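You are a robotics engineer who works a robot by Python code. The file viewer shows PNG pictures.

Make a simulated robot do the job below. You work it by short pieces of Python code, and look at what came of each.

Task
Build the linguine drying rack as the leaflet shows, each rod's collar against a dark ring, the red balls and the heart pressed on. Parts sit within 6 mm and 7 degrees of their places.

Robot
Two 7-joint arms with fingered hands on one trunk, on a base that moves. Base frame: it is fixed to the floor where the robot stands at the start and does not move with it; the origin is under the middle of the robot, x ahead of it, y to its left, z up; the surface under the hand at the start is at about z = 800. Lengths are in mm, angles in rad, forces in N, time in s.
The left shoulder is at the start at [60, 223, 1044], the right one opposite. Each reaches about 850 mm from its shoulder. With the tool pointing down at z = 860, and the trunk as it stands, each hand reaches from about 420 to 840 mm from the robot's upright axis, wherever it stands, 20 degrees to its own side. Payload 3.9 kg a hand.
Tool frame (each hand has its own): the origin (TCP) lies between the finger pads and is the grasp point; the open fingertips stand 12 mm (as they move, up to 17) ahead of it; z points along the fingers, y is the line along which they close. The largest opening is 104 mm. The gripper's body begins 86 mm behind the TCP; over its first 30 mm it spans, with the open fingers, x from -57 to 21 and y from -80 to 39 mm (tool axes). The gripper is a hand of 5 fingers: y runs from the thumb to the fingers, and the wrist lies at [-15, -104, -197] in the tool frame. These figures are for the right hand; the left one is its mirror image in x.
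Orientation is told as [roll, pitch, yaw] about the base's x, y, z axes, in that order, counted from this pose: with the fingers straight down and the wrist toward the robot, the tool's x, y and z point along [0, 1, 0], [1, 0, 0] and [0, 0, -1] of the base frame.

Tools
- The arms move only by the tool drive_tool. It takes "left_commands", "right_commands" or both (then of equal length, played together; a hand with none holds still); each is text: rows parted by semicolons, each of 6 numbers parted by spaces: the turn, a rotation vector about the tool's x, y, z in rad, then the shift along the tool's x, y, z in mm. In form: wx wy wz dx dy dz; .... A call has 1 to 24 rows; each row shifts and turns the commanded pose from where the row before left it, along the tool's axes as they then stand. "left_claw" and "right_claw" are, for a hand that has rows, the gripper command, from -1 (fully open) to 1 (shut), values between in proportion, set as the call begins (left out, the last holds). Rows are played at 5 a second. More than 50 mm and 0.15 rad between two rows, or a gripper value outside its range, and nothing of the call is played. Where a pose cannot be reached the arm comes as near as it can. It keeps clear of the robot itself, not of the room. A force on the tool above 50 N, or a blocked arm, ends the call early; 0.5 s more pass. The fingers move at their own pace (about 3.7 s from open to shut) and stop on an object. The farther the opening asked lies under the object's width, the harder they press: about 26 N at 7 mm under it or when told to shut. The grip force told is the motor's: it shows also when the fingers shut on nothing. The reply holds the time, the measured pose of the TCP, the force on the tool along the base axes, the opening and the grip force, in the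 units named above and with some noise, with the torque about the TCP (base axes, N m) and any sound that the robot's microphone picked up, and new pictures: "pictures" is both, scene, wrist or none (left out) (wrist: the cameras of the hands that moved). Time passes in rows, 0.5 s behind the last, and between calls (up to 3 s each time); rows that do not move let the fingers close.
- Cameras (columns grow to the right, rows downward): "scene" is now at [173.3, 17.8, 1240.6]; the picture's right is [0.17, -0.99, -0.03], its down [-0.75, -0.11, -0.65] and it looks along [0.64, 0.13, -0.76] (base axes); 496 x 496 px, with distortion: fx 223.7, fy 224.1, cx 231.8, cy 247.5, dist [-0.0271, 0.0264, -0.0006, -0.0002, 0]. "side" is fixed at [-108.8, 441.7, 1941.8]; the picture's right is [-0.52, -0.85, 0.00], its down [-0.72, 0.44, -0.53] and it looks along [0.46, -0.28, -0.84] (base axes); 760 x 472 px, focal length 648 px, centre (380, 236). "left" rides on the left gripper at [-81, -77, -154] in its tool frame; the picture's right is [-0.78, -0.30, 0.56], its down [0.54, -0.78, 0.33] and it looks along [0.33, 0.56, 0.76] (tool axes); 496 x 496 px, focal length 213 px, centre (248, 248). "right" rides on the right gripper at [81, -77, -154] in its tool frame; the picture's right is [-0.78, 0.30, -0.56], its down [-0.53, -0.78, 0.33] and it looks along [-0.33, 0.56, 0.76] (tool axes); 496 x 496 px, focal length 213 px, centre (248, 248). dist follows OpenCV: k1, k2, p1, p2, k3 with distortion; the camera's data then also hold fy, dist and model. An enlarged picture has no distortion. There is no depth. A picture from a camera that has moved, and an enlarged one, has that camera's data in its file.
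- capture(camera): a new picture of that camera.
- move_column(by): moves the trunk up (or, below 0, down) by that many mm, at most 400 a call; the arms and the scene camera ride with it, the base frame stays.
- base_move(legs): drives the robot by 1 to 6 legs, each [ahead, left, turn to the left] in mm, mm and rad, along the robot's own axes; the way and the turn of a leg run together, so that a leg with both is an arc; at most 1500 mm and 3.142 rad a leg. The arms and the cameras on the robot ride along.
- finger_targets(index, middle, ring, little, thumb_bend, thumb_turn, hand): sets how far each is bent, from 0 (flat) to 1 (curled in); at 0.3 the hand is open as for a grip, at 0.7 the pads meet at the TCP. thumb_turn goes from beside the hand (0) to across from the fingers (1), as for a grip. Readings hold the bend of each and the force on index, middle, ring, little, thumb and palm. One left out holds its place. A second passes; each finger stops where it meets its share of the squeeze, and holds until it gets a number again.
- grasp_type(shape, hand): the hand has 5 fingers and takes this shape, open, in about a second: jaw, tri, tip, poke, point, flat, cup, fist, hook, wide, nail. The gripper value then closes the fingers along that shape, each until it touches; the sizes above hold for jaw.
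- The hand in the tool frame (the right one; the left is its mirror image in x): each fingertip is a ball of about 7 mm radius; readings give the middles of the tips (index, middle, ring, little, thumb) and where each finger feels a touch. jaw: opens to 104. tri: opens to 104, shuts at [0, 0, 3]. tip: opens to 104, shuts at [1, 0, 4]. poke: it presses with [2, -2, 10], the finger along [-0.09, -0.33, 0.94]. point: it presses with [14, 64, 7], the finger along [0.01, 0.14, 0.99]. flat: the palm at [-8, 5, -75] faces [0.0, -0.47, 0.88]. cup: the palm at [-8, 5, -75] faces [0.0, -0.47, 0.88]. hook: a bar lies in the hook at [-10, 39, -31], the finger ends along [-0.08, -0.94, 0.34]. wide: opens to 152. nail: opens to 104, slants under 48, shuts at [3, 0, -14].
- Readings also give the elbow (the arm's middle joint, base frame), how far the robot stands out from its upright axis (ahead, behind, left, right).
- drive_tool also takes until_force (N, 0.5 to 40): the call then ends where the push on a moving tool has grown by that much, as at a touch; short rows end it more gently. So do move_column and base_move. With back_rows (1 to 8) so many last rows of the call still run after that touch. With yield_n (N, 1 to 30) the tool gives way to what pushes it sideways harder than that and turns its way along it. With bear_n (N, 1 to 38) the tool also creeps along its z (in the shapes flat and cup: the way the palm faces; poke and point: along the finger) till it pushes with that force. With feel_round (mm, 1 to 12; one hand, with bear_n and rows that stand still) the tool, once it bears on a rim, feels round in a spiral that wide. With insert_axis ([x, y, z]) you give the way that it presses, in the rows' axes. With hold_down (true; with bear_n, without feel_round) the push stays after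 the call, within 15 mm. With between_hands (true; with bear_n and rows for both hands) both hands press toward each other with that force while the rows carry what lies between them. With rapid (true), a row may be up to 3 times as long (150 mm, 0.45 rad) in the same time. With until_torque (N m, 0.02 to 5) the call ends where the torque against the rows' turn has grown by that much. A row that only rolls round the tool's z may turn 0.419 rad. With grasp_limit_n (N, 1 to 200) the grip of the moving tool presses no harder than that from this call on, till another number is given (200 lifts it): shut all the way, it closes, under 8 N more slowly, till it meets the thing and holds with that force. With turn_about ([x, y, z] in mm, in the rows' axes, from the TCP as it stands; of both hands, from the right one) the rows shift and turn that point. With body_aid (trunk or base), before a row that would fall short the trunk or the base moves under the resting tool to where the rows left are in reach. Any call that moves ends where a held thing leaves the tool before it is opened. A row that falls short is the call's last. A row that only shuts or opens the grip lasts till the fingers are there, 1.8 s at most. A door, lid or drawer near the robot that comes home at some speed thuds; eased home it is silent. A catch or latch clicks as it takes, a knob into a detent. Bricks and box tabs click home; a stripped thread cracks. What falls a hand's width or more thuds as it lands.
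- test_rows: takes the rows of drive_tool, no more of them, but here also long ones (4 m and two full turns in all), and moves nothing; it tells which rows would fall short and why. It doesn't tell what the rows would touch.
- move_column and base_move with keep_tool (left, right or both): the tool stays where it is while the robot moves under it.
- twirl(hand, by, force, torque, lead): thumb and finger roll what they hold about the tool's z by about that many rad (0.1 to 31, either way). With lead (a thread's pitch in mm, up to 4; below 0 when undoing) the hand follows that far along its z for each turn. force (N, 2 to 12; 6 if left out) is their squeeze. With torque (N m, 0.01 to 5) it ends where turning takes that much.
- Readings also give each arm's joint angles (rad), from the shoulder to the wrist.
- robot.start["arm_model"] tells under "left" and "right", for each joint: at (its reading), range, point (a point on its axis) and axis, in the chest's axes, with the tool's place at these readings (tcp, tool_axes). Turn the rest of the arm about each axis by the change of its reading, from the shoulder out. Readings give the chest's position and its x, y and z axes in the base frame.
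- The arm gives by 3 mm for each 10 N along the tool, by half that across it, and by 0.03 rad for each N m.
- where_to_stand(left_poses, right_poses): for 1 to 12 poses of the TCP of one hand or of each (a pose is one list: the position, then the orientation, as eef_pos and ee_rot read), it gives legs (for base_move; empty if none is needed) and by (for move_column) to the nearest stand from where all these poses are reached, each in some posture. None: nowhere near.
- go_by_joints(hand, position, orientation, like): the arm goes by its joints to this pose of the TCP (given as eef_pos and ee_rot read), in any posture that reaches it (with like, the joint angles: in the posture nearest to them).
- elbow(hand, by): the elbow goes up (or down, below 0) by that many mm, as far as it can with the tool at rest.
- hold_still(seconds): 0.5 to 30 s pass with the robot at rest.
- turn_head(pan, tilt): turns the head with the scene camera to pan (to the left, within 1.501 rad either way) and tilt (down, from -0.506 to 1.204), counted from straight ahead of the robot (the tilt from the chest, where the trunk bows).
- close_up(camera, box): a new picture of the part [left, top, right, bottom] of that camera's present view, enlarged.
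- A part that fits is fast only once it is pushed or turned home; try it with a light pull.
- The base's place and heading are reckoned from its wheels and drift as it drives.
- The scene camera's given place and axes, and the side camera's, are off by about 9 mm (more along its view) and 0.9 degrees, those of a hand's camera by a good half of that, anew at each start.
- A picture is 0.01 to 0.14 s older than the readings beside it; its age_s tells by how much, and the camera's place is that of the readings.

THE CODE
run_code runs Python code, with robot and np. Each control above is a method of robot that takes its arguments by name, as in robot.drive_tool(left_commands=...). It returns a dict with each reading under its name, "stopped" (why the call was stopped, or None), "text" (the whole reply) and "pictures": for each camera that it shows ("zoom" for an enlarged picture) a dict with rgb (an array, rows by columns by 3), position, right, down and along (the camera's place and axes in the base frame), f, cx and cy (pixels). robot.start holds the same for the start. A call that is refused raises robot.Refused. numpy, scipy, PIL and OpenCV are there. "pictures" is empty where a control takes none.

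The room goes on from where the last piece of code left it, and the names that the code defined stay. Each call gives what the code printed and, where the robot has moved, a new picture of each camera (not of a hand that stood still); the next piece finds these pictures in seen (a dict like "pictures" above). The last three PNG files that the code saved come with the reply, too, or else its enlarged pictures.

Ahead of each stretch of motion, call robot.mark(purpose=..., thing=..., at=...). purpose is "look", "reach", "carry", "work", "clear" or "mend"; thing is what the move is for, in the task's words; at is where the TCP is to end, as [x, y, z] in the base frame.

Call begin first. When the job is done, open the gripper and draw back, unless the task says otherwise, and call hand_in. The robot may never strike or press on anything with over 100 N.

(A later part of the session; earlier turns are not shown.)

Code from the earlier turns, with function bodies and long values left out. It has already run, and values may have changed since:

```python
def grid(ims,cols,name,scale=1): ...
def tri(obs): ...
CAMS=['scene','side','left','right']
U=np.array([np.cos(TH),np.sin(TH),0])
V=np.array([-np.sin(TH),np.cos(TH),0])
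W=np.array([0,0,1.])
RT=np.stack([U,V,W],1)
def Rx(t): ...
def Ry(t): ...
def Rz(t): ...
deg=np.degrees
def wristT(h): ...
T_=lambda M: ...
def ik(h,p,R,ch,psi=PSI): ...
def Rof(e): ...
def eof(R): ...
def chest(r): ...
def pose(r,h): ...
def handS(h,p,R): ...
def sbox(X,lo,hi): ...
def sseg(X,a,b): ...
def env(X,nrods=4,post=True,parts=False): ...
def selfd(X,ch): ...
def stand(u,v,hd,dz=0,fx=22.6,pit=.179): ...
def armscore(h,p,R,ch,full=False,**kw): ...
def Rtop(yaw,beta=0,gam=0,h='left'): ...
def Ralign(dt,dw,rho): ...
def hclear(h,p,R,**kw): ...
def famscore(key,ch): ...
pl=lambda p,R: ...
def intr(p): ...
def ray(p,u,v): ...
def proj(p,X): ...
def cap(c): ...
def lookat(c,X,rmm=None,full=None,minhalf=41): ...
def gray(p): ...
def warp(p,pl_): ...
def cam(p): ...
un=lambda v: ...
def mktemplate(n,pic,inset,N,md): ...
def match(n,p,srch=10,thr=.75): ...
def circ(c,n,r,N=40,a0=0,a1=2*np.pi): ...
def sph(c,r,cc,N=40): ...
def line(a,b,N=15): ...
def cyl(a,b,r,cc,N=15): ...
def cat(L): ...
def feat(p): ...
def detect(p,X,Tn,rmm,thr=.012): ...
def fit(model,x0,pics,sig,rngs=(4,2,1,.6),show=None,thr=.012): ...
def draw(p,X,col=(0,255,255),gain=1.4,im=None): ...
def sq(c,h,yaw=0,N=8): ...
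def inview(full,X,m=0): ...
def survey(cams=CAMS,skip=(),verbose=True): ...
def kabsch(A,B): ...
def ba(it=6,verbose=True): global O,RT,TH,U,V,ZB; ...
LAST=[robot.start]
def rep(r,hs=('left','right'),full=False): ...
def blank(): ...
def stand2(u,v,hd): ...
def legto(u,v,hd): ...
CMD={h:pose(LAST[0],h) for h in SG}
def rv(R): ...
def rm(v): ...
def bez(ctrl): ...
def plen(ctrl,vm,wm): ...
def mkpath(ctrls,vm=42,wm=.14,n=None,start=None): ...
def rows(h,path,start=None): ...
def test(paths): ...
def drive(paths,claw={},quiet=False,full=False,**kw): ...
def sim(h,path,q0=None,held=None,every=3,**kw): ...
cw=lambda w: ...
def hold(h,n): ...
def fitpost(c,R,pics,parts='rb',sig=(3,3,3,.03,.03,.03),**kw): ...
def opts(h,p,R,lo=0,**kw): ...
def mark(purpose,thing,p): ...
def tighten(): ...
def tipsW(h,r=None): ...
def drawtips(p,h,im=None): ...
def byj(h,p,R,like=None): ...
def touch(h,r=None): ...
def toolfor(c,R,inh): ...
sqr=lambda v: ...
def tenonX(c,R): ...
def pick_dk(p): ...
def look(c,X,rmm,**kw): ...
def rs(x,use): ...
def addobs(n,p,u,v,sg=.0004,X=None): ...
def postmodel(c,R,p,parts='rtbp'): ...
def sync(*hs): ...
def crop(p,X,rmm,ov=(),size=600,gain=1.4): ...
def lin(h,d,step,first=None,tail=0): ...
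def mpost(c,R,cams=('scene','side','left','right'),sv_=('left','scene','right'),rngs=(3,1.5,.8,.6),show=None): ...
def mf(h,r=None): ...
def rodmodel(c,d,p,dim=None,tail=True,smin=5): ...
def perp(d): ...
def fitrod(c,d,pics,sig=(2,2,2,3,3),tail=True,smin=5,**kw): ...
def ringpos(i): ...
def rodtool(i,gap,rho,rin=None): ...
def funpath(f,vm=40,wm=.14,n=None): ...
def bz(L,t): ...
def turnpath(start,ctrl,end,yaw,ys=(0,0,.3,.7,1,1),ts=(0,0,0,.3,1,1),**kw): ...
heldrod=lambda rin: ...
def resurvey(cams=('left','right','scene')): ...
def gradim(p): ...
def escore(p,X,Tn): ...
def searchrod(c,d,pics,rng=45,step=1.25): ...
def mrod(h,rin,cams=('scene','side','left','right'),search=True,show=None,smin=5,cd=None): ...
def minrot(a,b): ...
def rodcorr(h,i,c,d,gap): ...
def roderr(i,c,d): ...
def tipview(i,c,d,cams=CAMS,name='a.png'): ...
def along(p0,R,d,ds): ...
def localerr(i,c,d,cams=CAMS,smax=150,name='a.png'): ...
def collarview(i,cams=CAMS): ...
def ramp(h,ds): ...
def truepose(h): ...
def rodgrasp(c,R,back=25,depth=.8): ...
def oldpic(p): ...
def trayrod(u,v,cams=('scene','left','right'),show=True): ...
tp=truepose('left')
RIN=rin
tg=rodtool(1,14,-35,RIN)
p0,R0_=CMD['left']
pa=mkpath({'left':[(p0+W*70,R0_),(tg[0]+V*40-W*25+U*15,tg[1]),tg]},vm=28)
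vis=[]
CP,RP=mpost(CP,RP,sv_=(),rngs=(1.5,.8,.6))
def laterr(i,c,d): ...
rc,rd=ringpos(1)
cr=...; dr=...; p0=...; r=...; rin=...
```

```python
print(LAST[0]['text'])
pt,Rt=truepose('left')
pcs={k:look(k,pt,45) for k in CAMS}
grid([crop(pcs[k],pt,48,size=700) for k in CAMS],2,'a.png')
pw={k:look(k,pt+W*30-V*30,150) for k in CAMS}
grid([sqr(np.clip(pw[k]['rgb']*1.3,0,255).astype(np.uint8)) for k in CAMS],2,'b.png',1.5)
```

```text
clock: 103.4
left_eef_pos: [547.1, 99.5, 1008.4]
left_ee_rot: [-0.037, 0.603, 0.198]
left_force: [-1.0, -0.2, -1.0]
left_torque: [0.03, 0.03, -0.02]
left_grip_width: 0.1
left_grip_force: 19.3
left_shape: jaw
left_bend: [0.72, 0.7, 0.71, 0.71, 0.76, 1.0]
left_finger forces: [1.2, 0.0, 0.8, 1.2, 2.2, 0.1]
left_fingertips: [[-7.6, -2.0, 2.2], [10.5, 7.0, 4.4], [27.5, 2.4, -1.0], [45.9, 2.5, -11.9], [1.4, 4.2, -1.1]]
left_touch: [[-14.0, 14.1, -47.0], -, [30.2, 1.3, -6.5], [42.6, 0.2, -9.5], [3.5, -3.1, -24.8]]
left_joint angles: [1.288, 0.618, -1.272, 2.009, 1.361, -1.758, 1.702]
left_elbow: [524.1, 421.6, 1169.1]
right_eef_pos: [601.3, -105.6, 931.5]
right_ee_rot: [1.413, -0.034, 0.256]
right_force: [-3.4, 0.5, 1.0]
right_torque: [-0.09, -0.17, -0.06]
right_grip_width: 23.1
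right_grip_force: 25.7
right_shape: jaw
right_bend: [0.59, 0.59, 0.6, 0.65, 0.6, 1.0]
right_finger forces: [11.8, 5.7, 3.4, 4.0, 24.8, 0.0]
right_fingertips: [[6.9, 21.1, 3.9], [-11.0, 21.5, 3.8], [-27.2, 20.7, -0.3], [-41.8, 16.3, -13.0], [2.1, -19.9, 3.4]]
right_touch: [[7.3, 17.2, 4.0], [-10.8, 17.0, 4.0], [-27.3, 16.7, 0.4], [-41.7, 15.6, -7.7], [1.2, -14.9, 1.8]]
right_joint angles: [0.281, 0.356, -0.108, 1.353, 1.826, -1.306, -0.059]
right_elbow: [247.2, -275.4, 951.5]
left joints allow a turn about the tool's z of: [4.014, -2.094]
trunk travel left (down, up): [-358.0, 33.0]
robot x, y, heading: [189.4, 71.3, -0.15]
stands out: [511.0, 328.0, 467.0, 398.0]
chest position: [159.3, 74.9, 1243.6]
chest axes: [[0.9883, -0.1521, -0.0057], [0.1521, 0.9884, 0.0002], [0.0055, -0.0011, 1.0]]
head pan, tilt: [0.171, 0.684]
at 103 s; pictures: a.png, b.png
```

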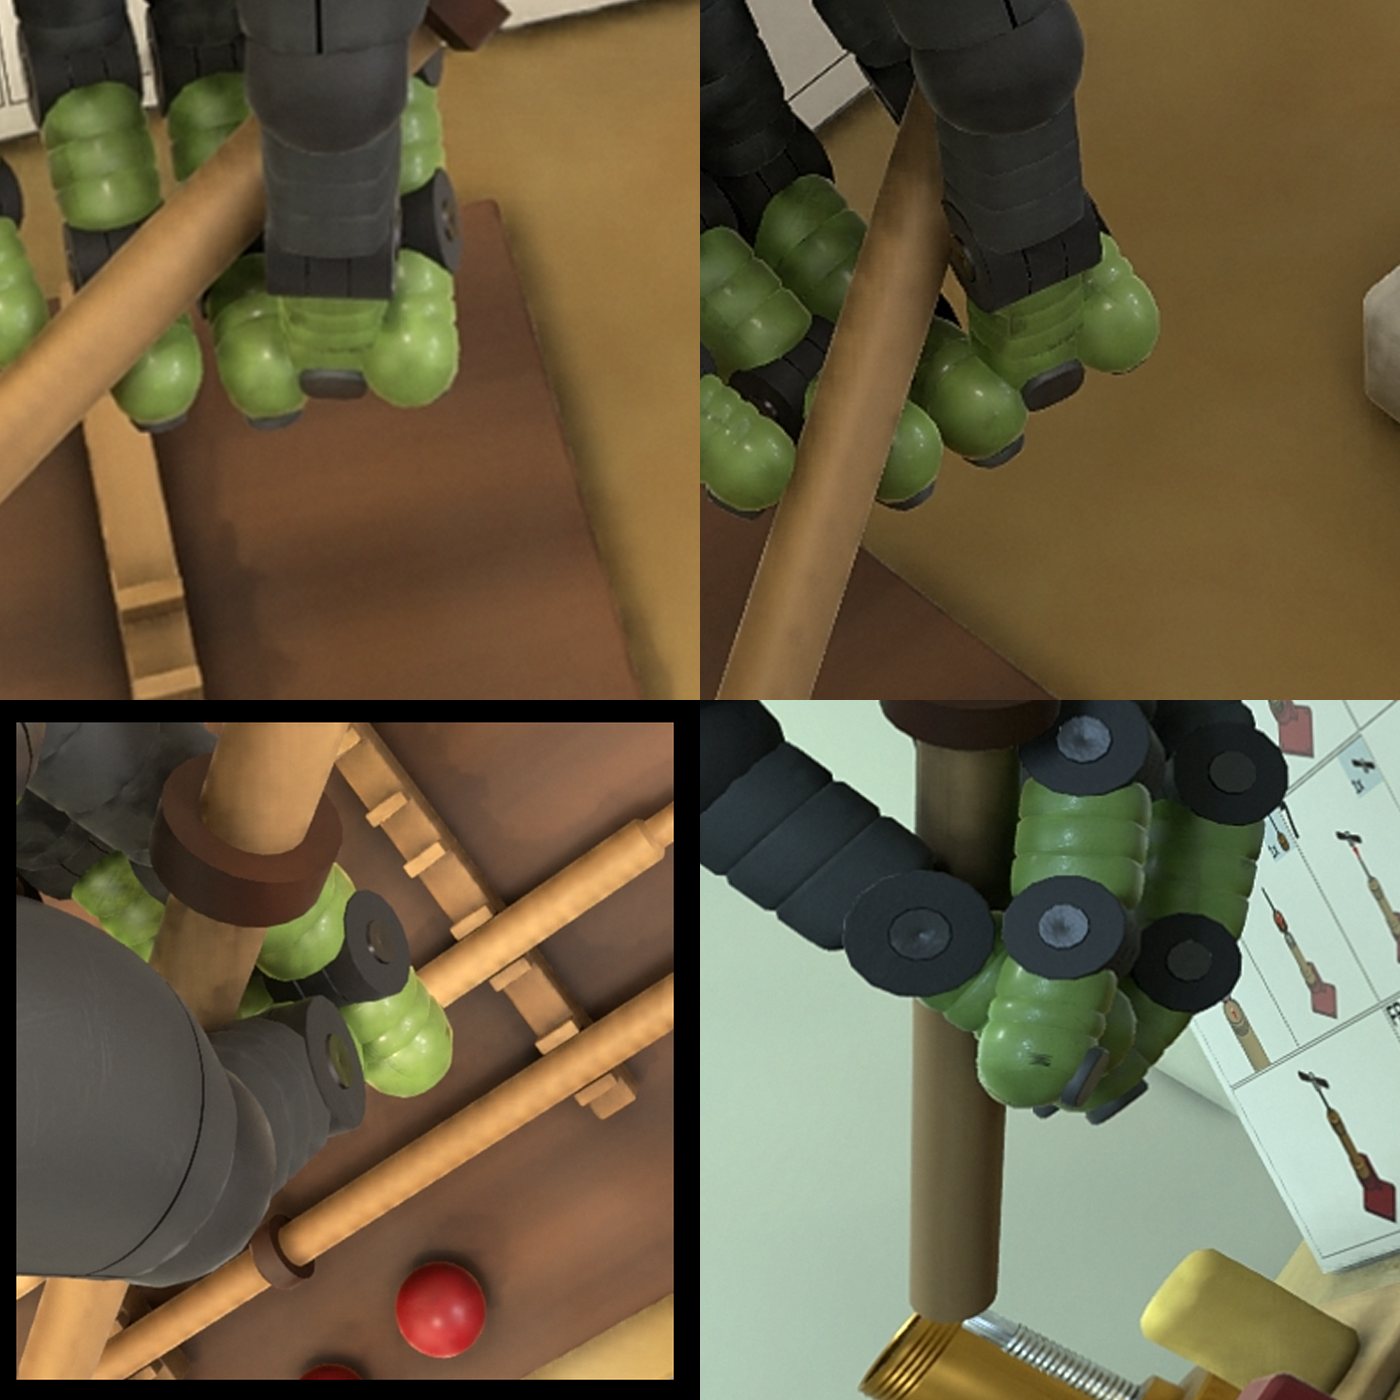

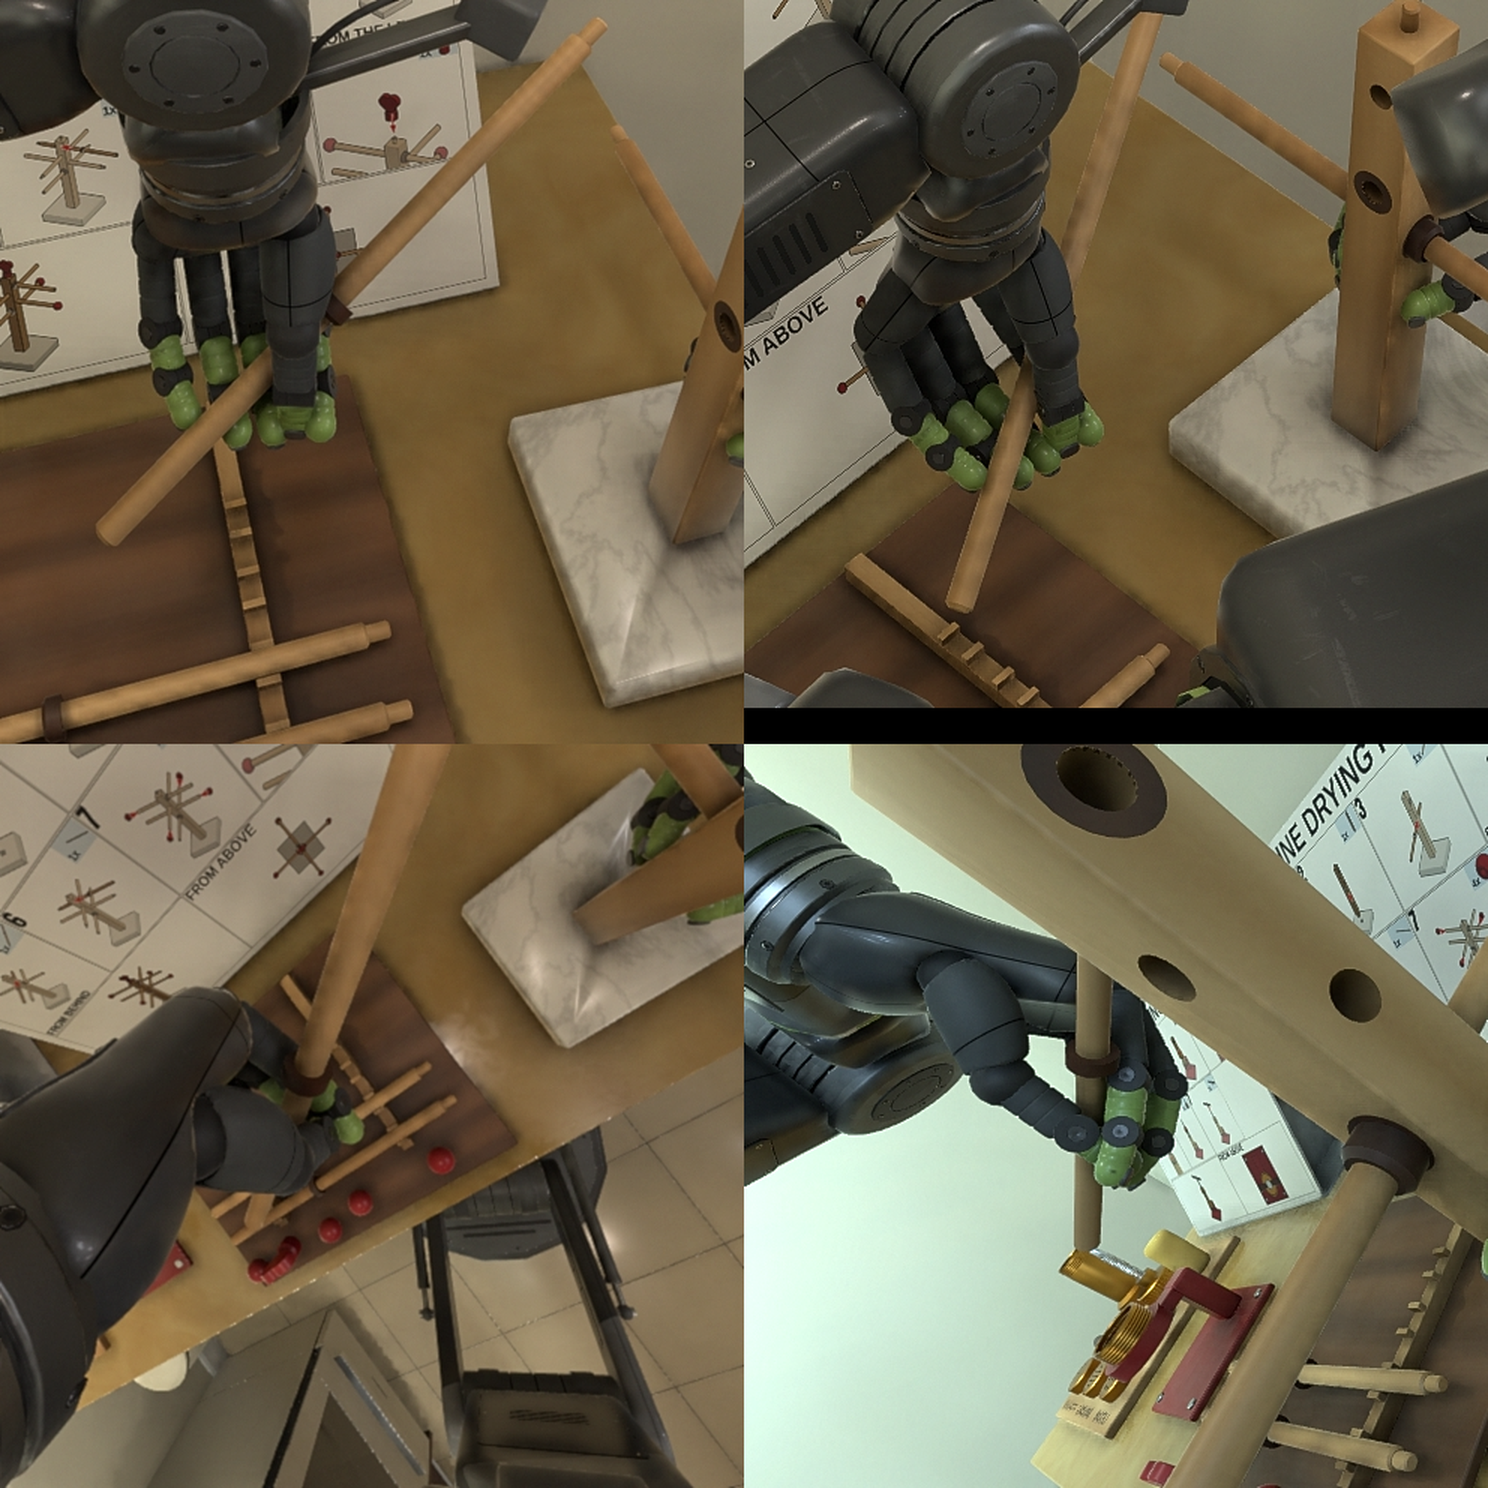

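```python
k=1.5
tl=tri([(pw['scene'],106/k,535/k),(pw['side'],216/k+132,606/k),(pw['right'],344/k,503/k)]);cc_=tri([(pw['left'],308/k,334/k),(pw['right'],349/k,316/k)]);print(tl,cc_)
d_=un(cc_[0]-tl[0]);vis=[];cr,dr,rin=mrod('left',None,cd=(cc_[0]+d_*4,d_),show=vis);rin=((cr-pt)@Rt,Rt.T@dr);print(rin[0],rin[1]*100);grid([sqr(v) for v in vis],4,'a.png')
RIN=rin
q0=np.array(LAST[0]['left_joint angles'])
for rho in range(-120,91,15):
    tg=rodtool(1,14,rho,RIN);o=armscore('left',*tg,chest(LAST[0]),full=True,nrods=1)
    gmin=14
    for g in range(0,-170,-6):
        X,r_=handS('left',*rodtool(1,g,rho,RIN))
        if (env(X,nrods=1)-r_).min()<4: break
        gmin=g
    if o is None: print(rho,'far');continue
    sc,Q,E=o;i=sc[0].argmax();o2=armscore('left',*rodtool(1,gmin,rho,RIN),chest(LAST[0]),full=True,nrods=1)
    print(rho,'turn %.0f'%deg(np.linalg.norm(rv(Rt.T@tg[1]))),'g in tool',tg[1].T@-W,'score %.0f'%sc[0,i],Q[0,i],'reach gap',gmin,'end score',None if o2 is None else o2[0][0].max().round())
```

```text
(array([506.74, 177.26, 989.69]), [0.930592010819756, 0.7416280389667597, 1.3673017767095292]) (array([ 579.65,   88.65, 1044.27]), [0.6946030800525718, 0.6946030800526227])
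rod collar [  31.23  188.29 1046.44] dir*160 [  60.09 -131.77   68.  ] (266, 0.17)
[-23.26   4.96 -49.1 ] [-81.84  11.29 -56.34]
-120 turn 92 g in tool [ 0.4   0.82 -0.41] score -14 [ 1.5   0.08 -2.42  0.89  2.9  -2.1   0.16] reach gap -132 end score None
-105 turn 79 g in tool [ 0.28  0.94 -0.21] score 17 [ 1.6   0.16 -2.33  1.07  2.73 -1.9   0.31] reach gap -144 end score None
-90 turn 66 g in tool [0.14 0.99 0.  ] score 42 [ 1.69  0.23 -2.24  1.25  2.54 -1.72  0.49] reach gap -144 end score None
-75 turn 54 g in tool [-0.01  0.98  0.21] score 60 [ 1.74  0.29 -2.15  1.43  2.33 -1.6   0.71] reach gap -48 end score 55.0
-60 turn 43 g in tool [-0.16  0.9   0.41] score 68 [ 1.77  0.34 -2.06  1.6   2.08 -1.56  0.97] reach gap -36 end score 69.0
-45 turn 36 g in tool [-0.3   0.75  0.58] score 72 [ 1.81  0.33 -2.04  1.75  1.88 -1.52  1.21] reach gap -36 end score 70.0
-30 turn 35 g in tool [-0.42  0.56  0.72] score 69 [ 1.89  0.27 -2.1   1.88  1.73 -1.49  1.46] reach gap -120 end score 30.0
-15 turn 39 g in tool [-0.5   0.33  0.8 ] score 61 [ 1.95  0.17 -2.16  1.98  1.58 -1.52  1.73] reach gap -126 end score 33.0
0 turn 47 g in tool [-0.56  0.08  0.83] score 52 [ 1.97  0.04 -2.22  2.04  1.46 -1.61  1.99] reach gap -132 end score 26.0
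15 turn 59 g in tool [-0.57 -0.18  0.8 ] score 41 [ 1.96 -0.12 -2.29  2.06  1.4  -1.74  2.24] reach gap -132 end score 12.0
30 turn 71 g in tool [-0.55 -0.43  0.72] score 19 [ 1.92 -0.27 -2.38  2.03  1.39 -1.88  2.45] reach gap -132 end score -5.0
45 turn 84 g in tool [-0.49 -0.65  0.58] score 5 [ 0.24  0.03 -1.07  1.96 -1.44 -1.97  0.59] reach gap -48 end score 3.0
60 turn 98 g in tool [-0.4  -0.82  0.41] score 6 [ 0.26  0.1  -1.16  1.85 -1.6  -1.97  0.77] reach gap -48 end score 6.0
75 turn 112 g in tool [-0.28 -0.94  0.21] score 13 [ 0.24  0.11 -1.15  1.71 -1.81 -1.92  0.95] reach gap -102 end score 1.0
90 turn 126 g in tool [-0.14 -0.99  0.  ] score 13 [ 0.22  0.1  -1.1   1.55 -2.02 -1.92  1.13] reach gap -138 end score -12.0
at 103 s; pictures: a.png
```

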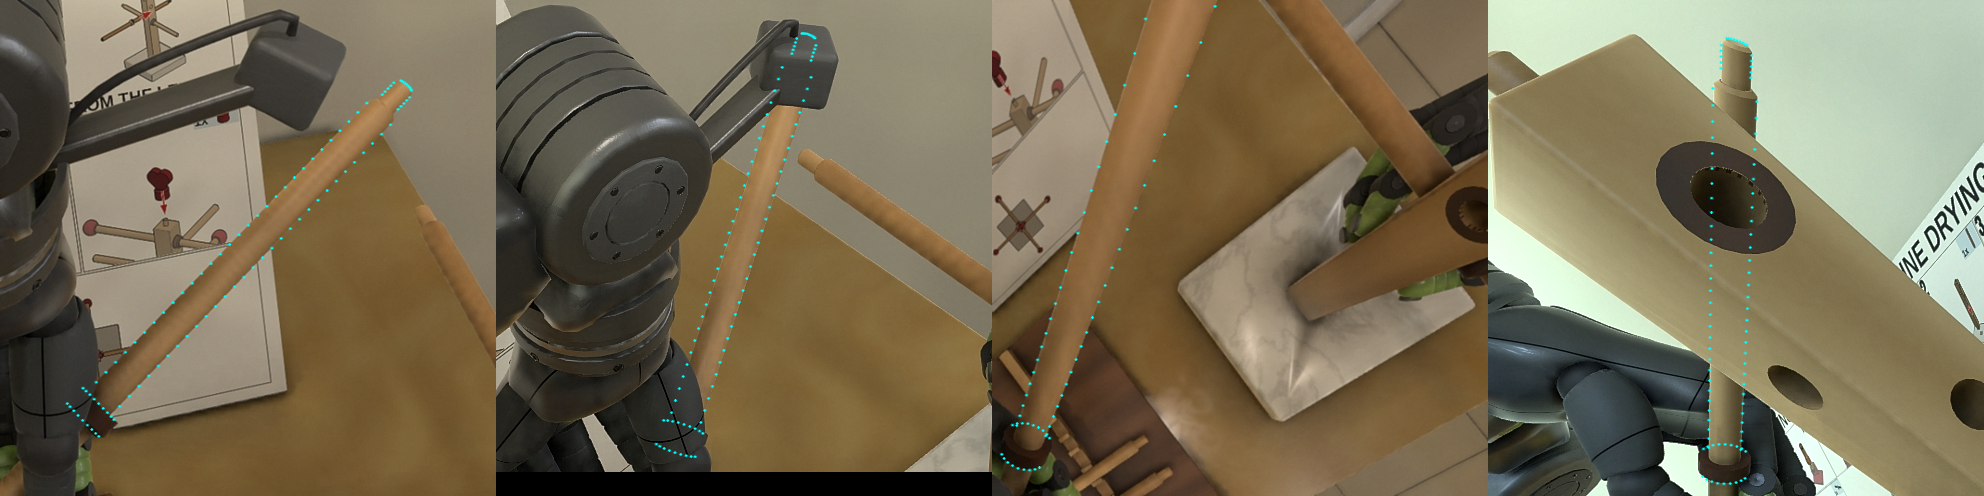

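```python
CMD['left']=truepose('left');tg=rodtool(1,16,-22,RIN)
pa=mkpath({'left':[tg]},vm=12,wm=.075);sim('left',pa['left']+[rodtool(1,g,-22,RIN) for g in(-40,-80,-110)],held=heldrod(RIN),nrods=1,every=2);test({'left':pa['left']+[rodtool(1,-115,-22,RIN)]})
mark('mend','second rod',tg[0])
r=drive(pa,full=True)
resurvey();vis=[];cr,dr,rin=mrod('left',RIN,show=vis);print(rin[0],rin[1]*100)
CP,RP=mpost(CP,RP,sv_=(),rngs=(1.5,.8,.6));roderr(1,cr,dr)
grid([sqr(v) for v in vis],4,'a.png')
```

```text
0 T [  -0.  214. 1007.] q [ 1.29  0.6  -1.28  2.    1.35 -1.78  1.68] dq 0.03 arm 34 hand post 113 held post 73
2 T [  -4.  222. 1001.] q [ 1.37  0.56 -1.4   1.98  1.36 -1.82  1.65] dq 0.11 arm 28 hand post 93 held post 50
4 T [ -7. 230. 995.] q [ 1.44  0.5  -1.51  1.97  1.37 -1.86  1.63] dq 0.10 arm 23 hand post 75 held post 28
6 T [-10. 238. 989.] q [ 1.58  0.42 -1.71  1.96  1.43 -1.81  1.62] dq 0.09 arm 29 hand post 66 held post 12
8 T [-13. 244. 984.] q [ 1.63  0.36 -1.8   1.95  1.44 -1.82  1.6 ] dq 0.09 arm 28 hand post 69 held post 13
10 T [-13. 189. 984.] q [ 1.61  0.19 -1.79  1.75  1.45 -1.84  1.55] dq 0.20 arm 25 hand post 31 held post -22
12 T [-13. 119. 984.] q [ 1.6  -0.02 -1.77  1.46  1.45 -1.84  1.46] dq 0.13 arm 25 hand post 17 held post -21
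every row is in reach
left fingertips at the last pose, as now bent (base frame): [[556.0, -3.0, 981.0], [565.0, 15.0, 984.0], [565.0, 26.0, 998.0], [573.0, 38.0, 1014.0], [564.0, 4.0, 985.0]]
left err T [-0.13 -0.24  1.34] deg [0.16 0.36 0.13]
t 105.9 stopped: None []
left T [-13.21 245.12 984.9 ] rot [0.55 0.47 0.14] F [-0.03 -0.51 -0.3 ] M [0.   0.   0.01] w 0.1 g 20.3 
   q [1.733, 0.312, -1.915, 1.946, 1.52, -1.73, 1.613] ff [1.0, 0.0, 0.0, 0.8, 1.6, 0.0]
   tips [[-3.4, -3.3, 1.1], [12.6, 6.7, 3.5], [27.3, 0.7, -1.0], [45.9, 2.5, -11.9], [3.9, 2.7, -1.2]] [('left_touch', [[-11.8, 13.0, -43.4], None, None, [43.8, -0.6, -10.6], [5.6, -3.2, -24.4]])]
rod collar [   1.44  197.32 1008.59] dir*160 [   7.7  -159.71   -5.73] (270, 0.13)
[-23.07   7.42 -49.54] [-81.87  16.4  -55.03]
post [ 0.08 -0.2  -0.09] [ 0.02 -0.04  0.5 ] (532, 0.13)
tip gap 15.5 lateral at ring [10.39  0.09 -5.56] angle [2.04 0.02 2.27]
at 106 s; pictures: scene, left, side, a.png
```

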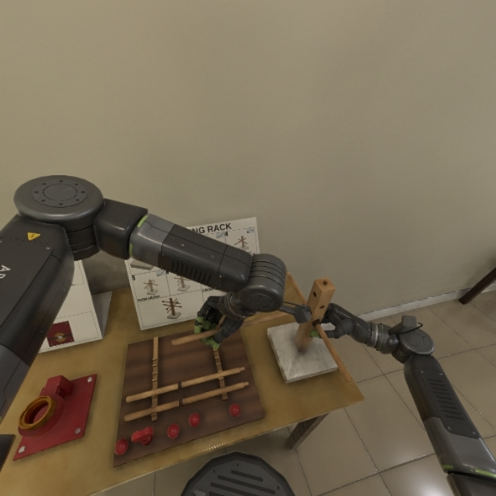

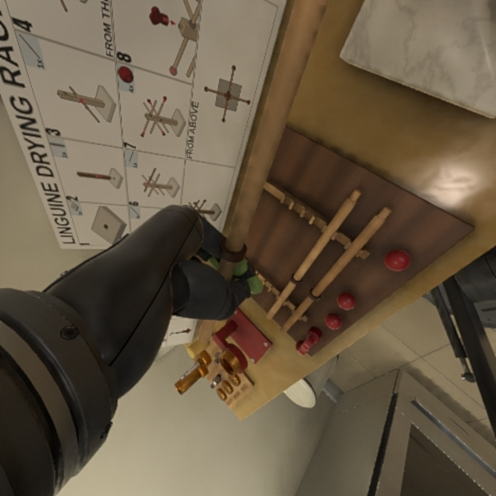

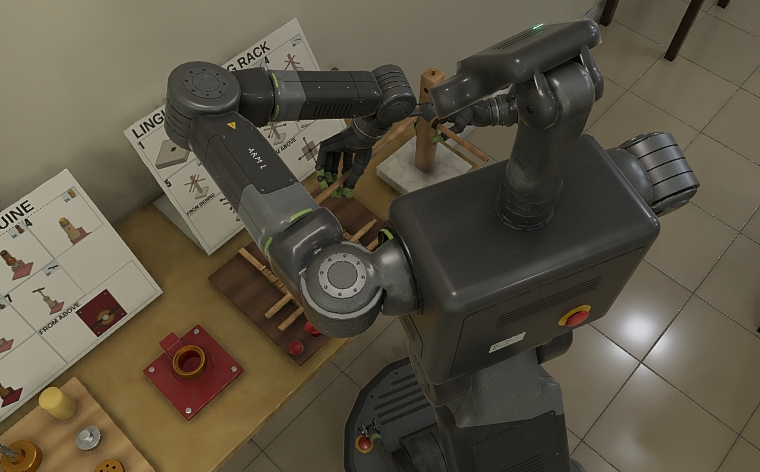

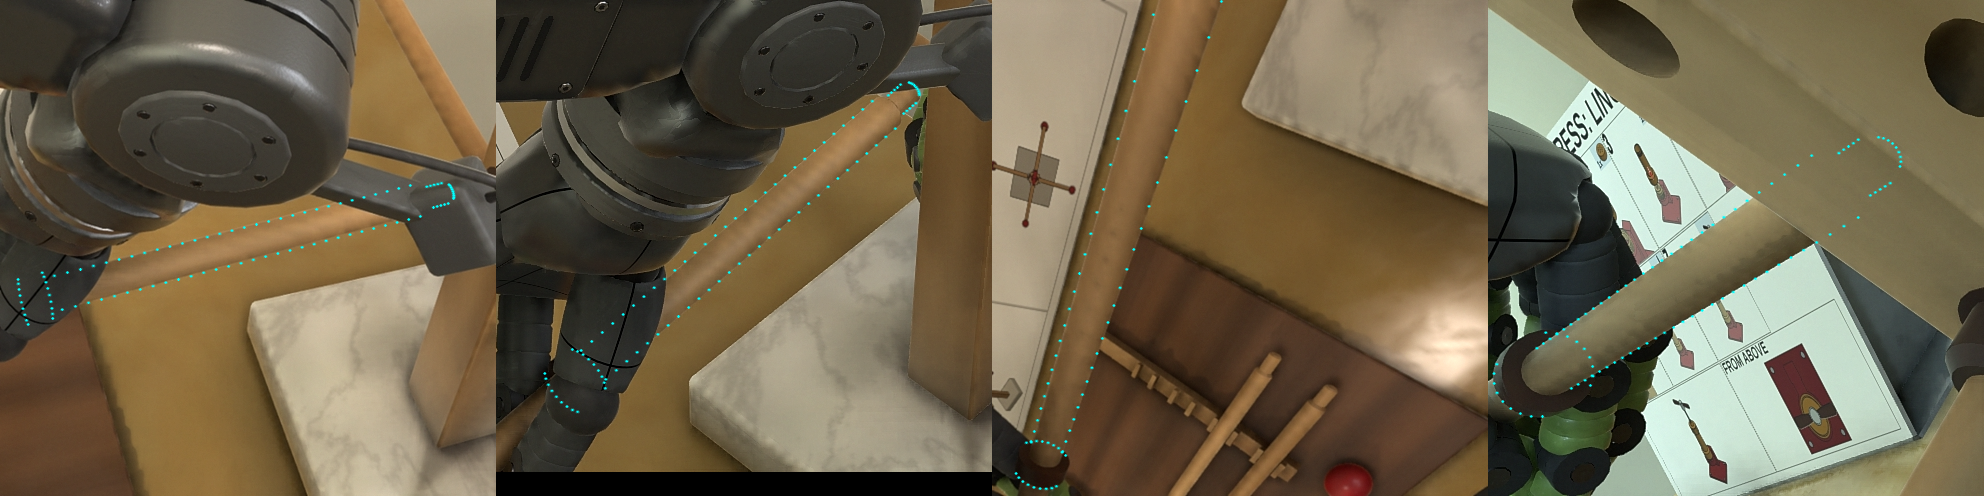

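```python
rc,rd=ringpos(1);CMD['left']=truepose('left')
r=drive(mkpath({'left':[rodcorr('left',1,cr,dr,10),rodcorr('left',1,cr,dr,3)]},vm=8,wm=.04),full=True)
resurvey();vis=[];cr,dr,rin=mrod('left',rin,show=vis);print(rin[0],rin[1]*100);roderr(1,cr,dr)
grid([sqr(v) for v in vis],4,'a.png');tipview(1,cr,dr,cams=('scene','side'),name='b.png')
```

```text
left err T [-1.66  1.19 -1.95] deg [-0.32 -0.35  0.22]
t 107.2 stopped: None []
left T [-15.7  232.99 981.5 ] rot [0.51 0.45 0.09] F [ 0.38 -0.52 -0.3 ] M [0.   0.04 0.02] w 0.1 g 20.8 
   q [1.724, 0.297, -1.906, 1.946, 1.484, -1.703, 1.602] ff [1.4, 0.0, 0.1, 0.8, 2.0, 0.0]
   tips [[-6.1, -4.1, 0.5], [10.9, 6.9, 3.8], [27.1, -0.8, -1.3], [46.7, 3.8, -12.7], [3.1, 3.8, -0.7]] [('left_touch', [[-12.0, 12.4, -41.9], None, None, [45.3, -0.3, -9.8], [3.8, -4.2, -27.5]])]
rod collar [  -3.29  184.49 1006.81] dir*160 [  -2.3  -159.93   -3.98] (280, 0.17)
[-24.33   7.55 -49.82] [-84.02  15.57 -51.94]
tip gap 2.8 lateral at ring [-5.47 -0.05 -5.04] angle [ 1.41  0.01 -1.32]
at 107 s; pictures: scene, left, side, a.png, b.png
```

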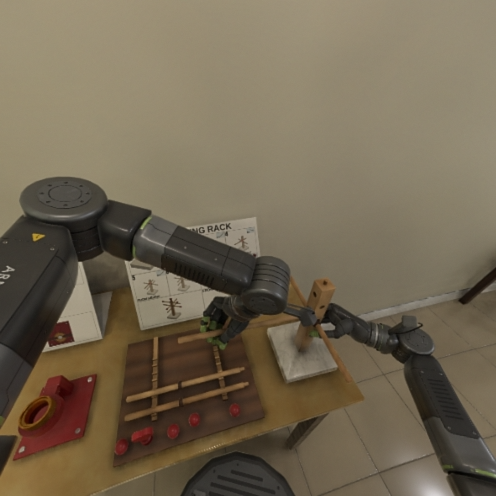

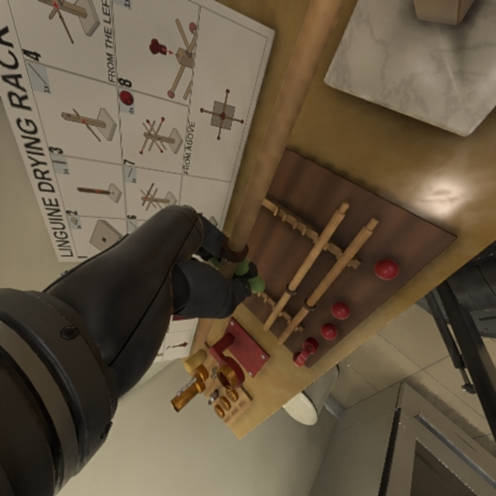

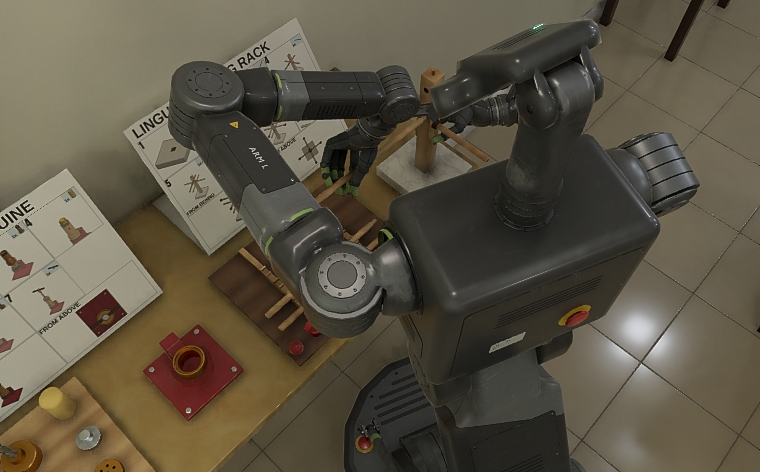

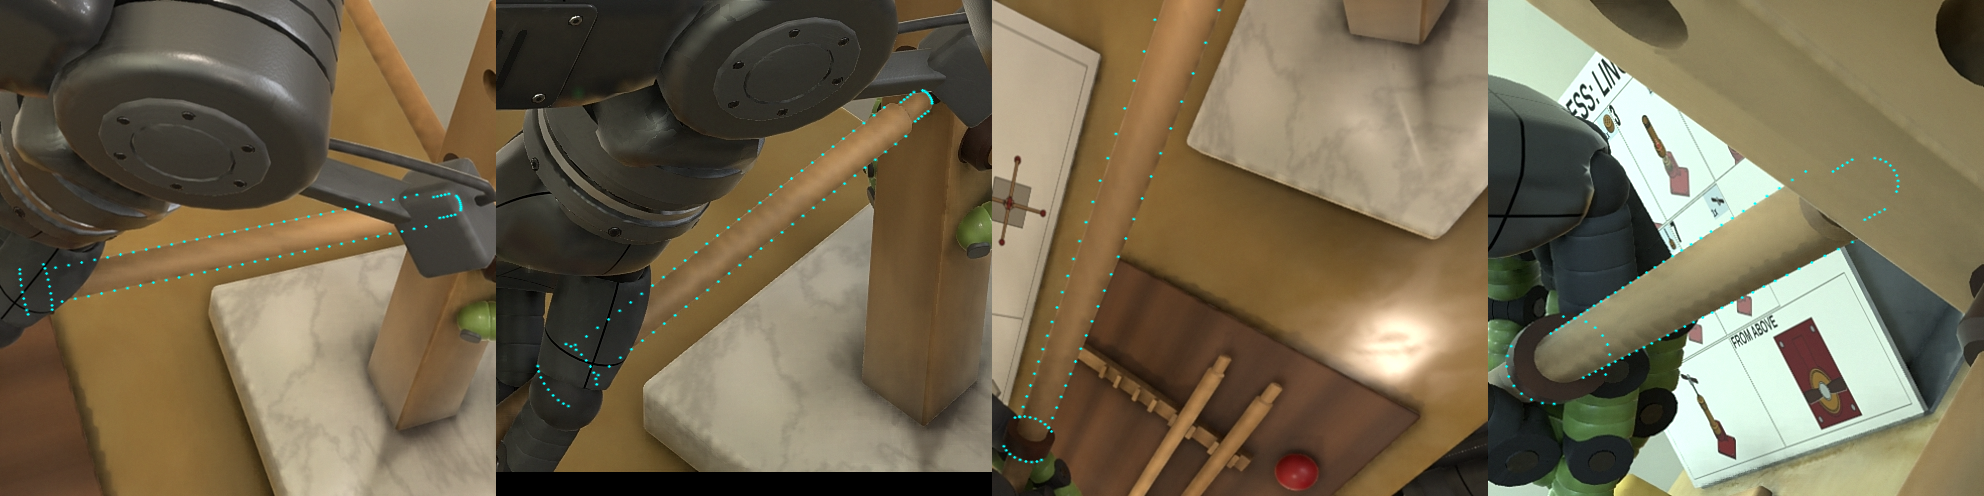

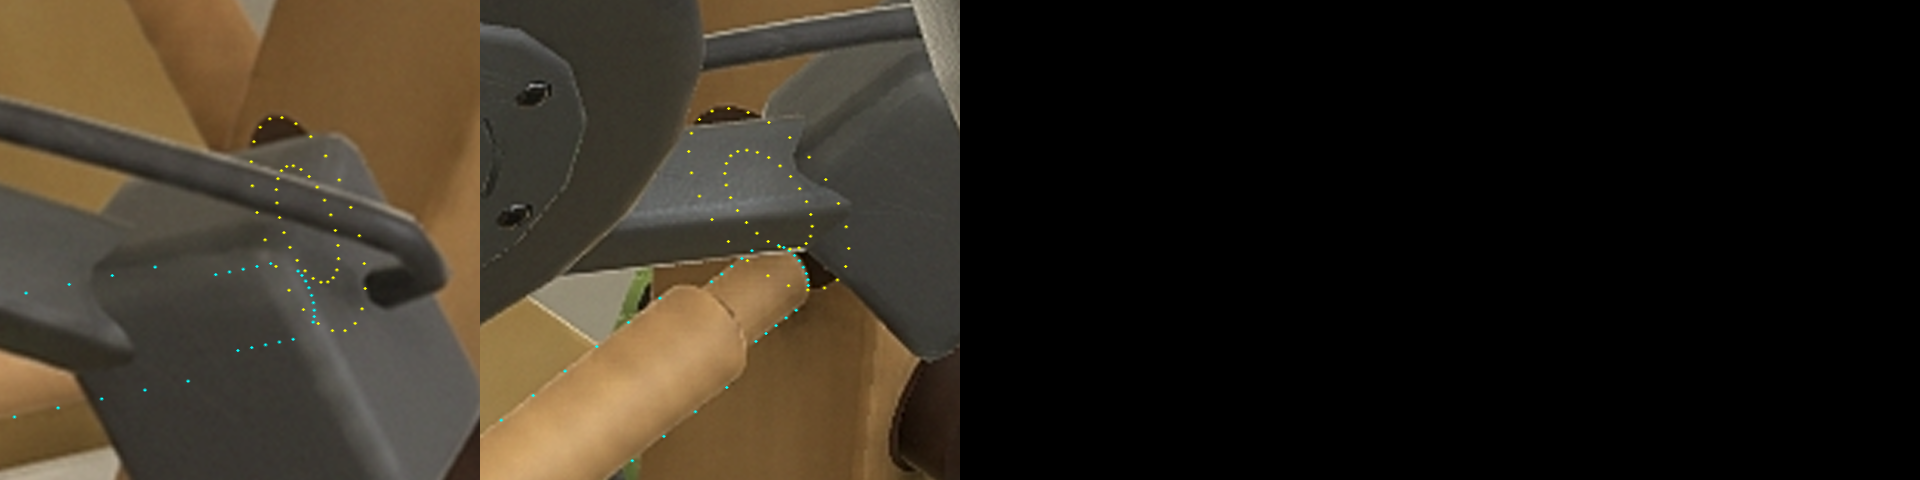

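```python
e0=laterr(1,cr,dr);t0=LAST[0]['clock']
r=robot.hold_still(seconds=.5);rep(r,['left'],True)
resurvey();cr,dr,rin=mrod('left',rin);print(rin[0],rin[1]*100);roderr(1,cr,dr);print('drift/s',(laterr(1,cr,dr)-e0)@RT/(r['clock']-t0));blank()
```

```text
t 107.7 stopped: None []
left T [-15.7  232.91 981.6 ] rot [0.51 0.45 0.09] F [-0.22 -0.04  0.8 ] M [0.01 0.02 0.03] w 0.1 g 20.2 
   q [1.724, 0.297, -1.906, 1.946, 1.484, -1.703, 1.602] ff [1.6, 0.0, 0.2, 0.8, 2.2, 0.1]
   tips [[-6.1, -4.1, 0.5], [10.9, 6.9, 3.8], [27.1, -0.8, -1.3], [46.7, 3.8, -12.7], [3.1, 3.8, -0.7]] [('left_touch', [[-11.7, 12.5, -41.8], None, None, [44.9, -0.8, -9.9], [4.0, -2.8, -27.6]])]
rod collar [  -3.15  184.54 1007.03] dir*160 [  -2.27 -159.93   -4.07] (282, 0.19)
[-24.14   7.59 -49.88] [-84.03  15.62 -51.91]
tip gap 3.0 lateral at ring [-5.29 -0.04 -4.92] angle [ 1.44  0.01 -1.3 ]
drift/s [0.37 0.   0.23]
at 108 s; pictures: scene, side, z.png
```

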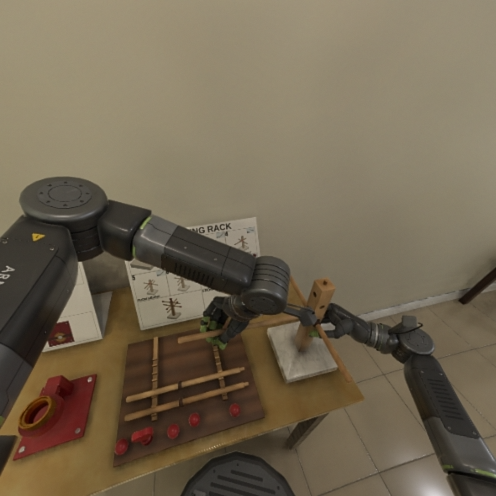

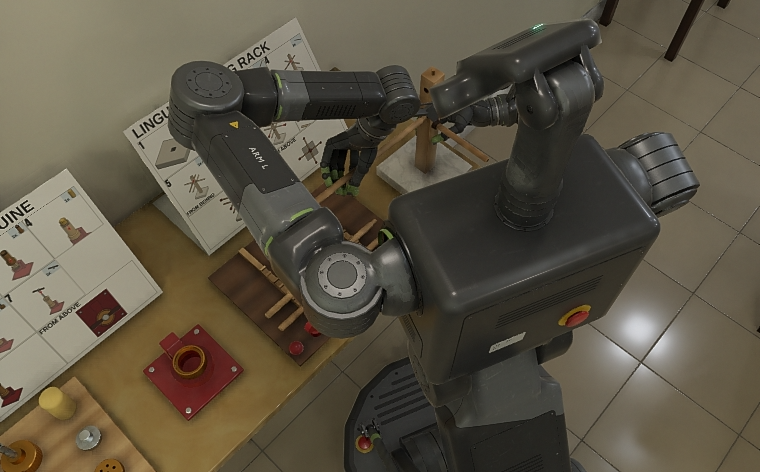

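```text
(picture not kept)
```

```python
CMD['left']=truepose('left');e=laterr(1,cr,dr)
r=drive({'left':ramp('left',[-e*.5,-e+rd*1.3])},full=True)
resurvey();cr,dr,rin=mrod('left',rin);print(rin[0],rin[1]*100);roderr(1,cr,dr);tipview(1,cr,dr,cams=('scene','side'),name='b.png')
```

```text
left err T [ 1.39  0.43 -0.66] deg [-0.03  0.03  0.17]
t 108.4 stopped: None []
left T [ -9.8  230.44 986.6 ] rot [0.51 0.45 0.09] F [-0.5   0.45 -0.2 ] M [0.01 0.01 0.03] w 0.1 g 19.9 
   q [1.735, 0.302, -1.897, 1.932, 1.492, -1.709, 1.58] ff [1.5, 0.0, 0.1, 1.0, 2.4, 0.1]
   tips [[-6.1, -4.1, 0.5], [10.9, 6.9, 3.8], [27.1, -0.8, -1.3], [46.7, 3.8, -12.7], [3.1, 3.8, -0.7]] [('left_touch', [[-12.2, 11.3, -42.3], None, None, [44.4, 0.3, -10.1], [4.5, -2.5, -27.8]])]
rod collar [   2.58  182.52 1012.66] dir*160 [  -1.76 -159.93   -4.46] (281, 0.14)
[-23.7    7.04 -50.13] [-84.09  15.82 -51.75]
tip gap 1.0 lateral at ring [1.01 0.01 0.36] angle [ 1.58  0.01 -1.12]
at 108 s; pictures: scene, left, side, b.png
```

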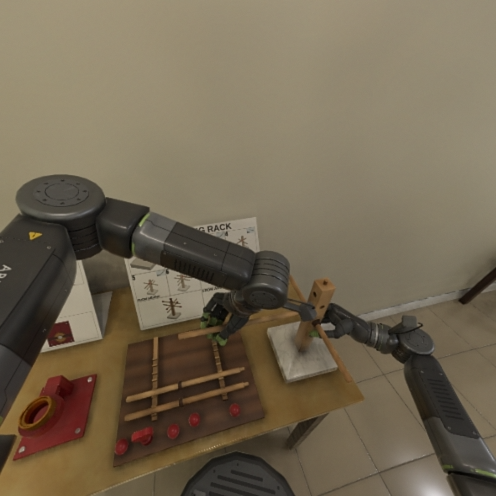

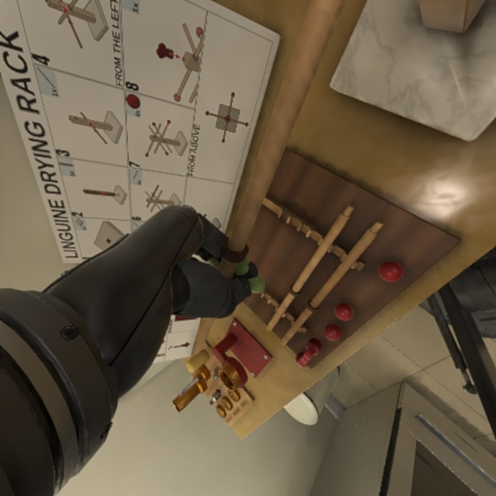

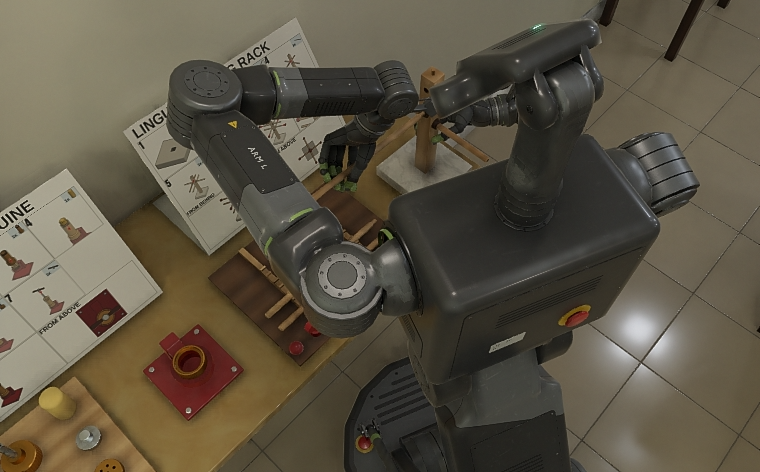

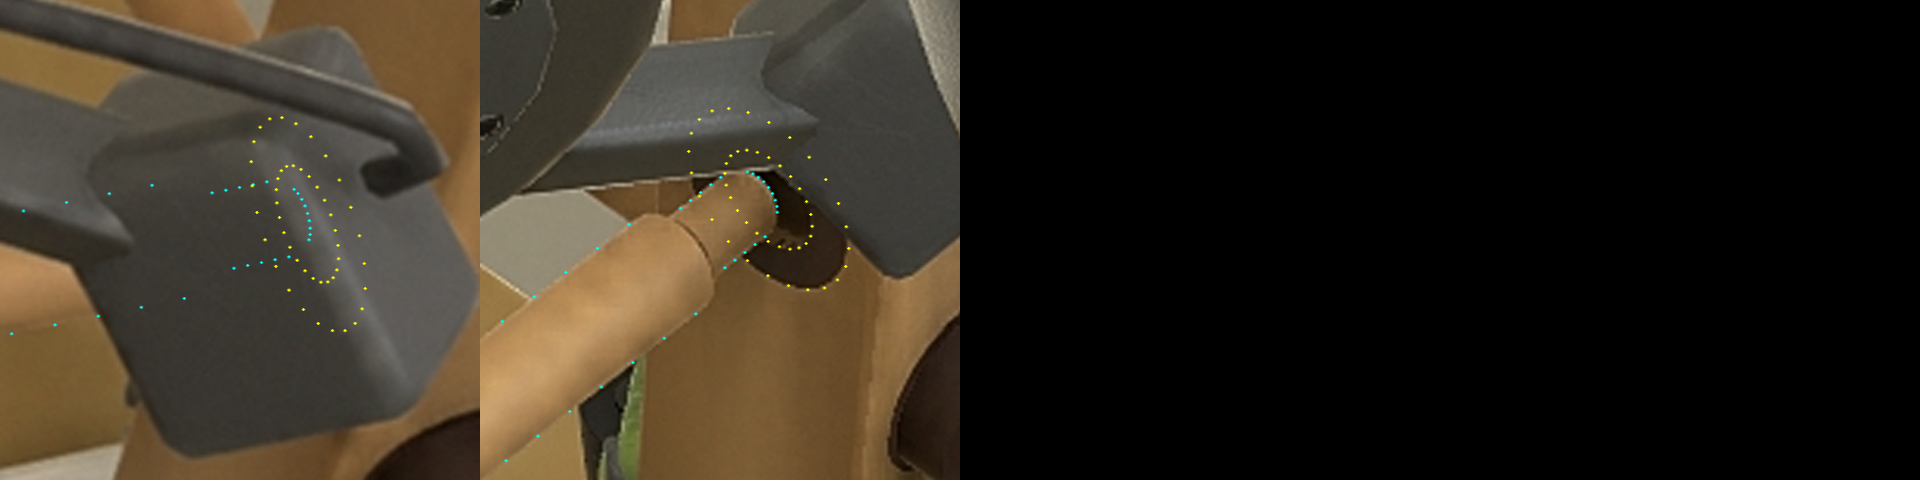

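```python
CMD['left']=truepose('left');e=laterr(1,cr,dr);p0,R0_=CMD['left'];tg=rodcorr('left',1,cr,dr,-10)
a_=(p0-e+dr*4,R0_);f=bez([a_,tg])
mark('work','second rod',tg[0]+rd*110)
r=drive({'left':[(p0-e+dr*.5,R0_),a_,f(.5),tg]},full=True)
resurvey();cr,dr,rin=mrod('left',rin,search=False);print(rin[0],rin[1]*100);roderr(1,cr,dr);tipview(1,cr,dr,cams=('scene','side'),name='b.png')
pt,Rt=truepose('left');sim('left',along(pt,Rt,rd,range(0,125,15)),nrods=1,every=1)
```

```text
left err T [-0.93  0.18  3.01] deg [ 0.03 -0.02 -0.16]
t 109.6 stopped: None []
left T [-15.61 218.07 982.6 ] rot [0.47 0.45 0.09] F [-0.13 -0.48 -0.2 ] M [ 0.   -0.03  0.03] w 0.1 g 20.2 
   q [1.716, 0.281, -1.89, 1.916, 1.48, -1.693, 1.611] ff [1.8, 0.0, 0.1, 1.2, 2.9, 0.0]
   tips [[-6.1, -4.1, 0.5], [10.9, 6.9, 3.8], [27.1, -0.8, -1.3], [45.9, 2.9, -12.1], [3.1, 3.8, -0.7]] [('left_touch', [[-12.0, 12.3, -42.4], None, None, [44.0, -1.4, -9.9], [4.0, -4.4, -25.9]])]
rod collar [  -1.16  170.81 1008.23] dir*160 [   2.5  -159.98    0.53] (271, 0.1)
[-24.16   8.93 -49.23] [-83.53  16.68 -52.38]
tip gap -10.6 lateral at ring [1.43 0.01 1.09] angle [-0.2 -0.   0.4]
0 T [-15. 218. 984.] q [ 1.7   0.29 -1.87  1.91  1.47 -1.72  1.6 ] dq 0.02 arm 44 hand post 59 
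1 T [-15. 203. 984.] q [ 1.7   0.25 -1.86  1.86  1.48 -1.72  1.59] dq 0.05 arm 43 hand post 48 
2 T [-15. 188. 984.] q [ 1.69  0.21 -1.86  1.81  1.48 -1.72  1.58] dq 0.05 arm 43 hand post 39 
3 T [-15. 173. 984.] q [ 1.69  0.16 -1.85  1.75  1.49 -1.72  1.56] dq 0.06 arm 43 hand post 33 
4 T [-15. 158. 984.] q [ 1.68  0.12 -1.85  1.69  1.49 -1.72  1.55] dq 0.06 arm 43 hand post 30 
5 T [-14. 143. 984.] q [ 1.68  0.08 -1.84  1.63  1.5  -1.73  1.53] dq 0.06 arm 42 hand post 30 
6 T [-14. 128. 984.] q [ 1.67  0.04 -1.84  1.57  1.5  -1.73  1.51] dq 0.06 arm 42 hand post 30 
7 T [-14. 113. 984.] q [ 1.67 -0.01 -1.83  1.51  1.5  -1.73  1.48] dq 0.07 arm 38 hand post 21 
8 T [-14.  98. 984.] q [ 1.66 -0.05 -1.83  1.44  1.5  -1.73  1.46] dq 0.07 arm 35 hand post 8
at 110 s; pictures: scene, left, side, b.png
```

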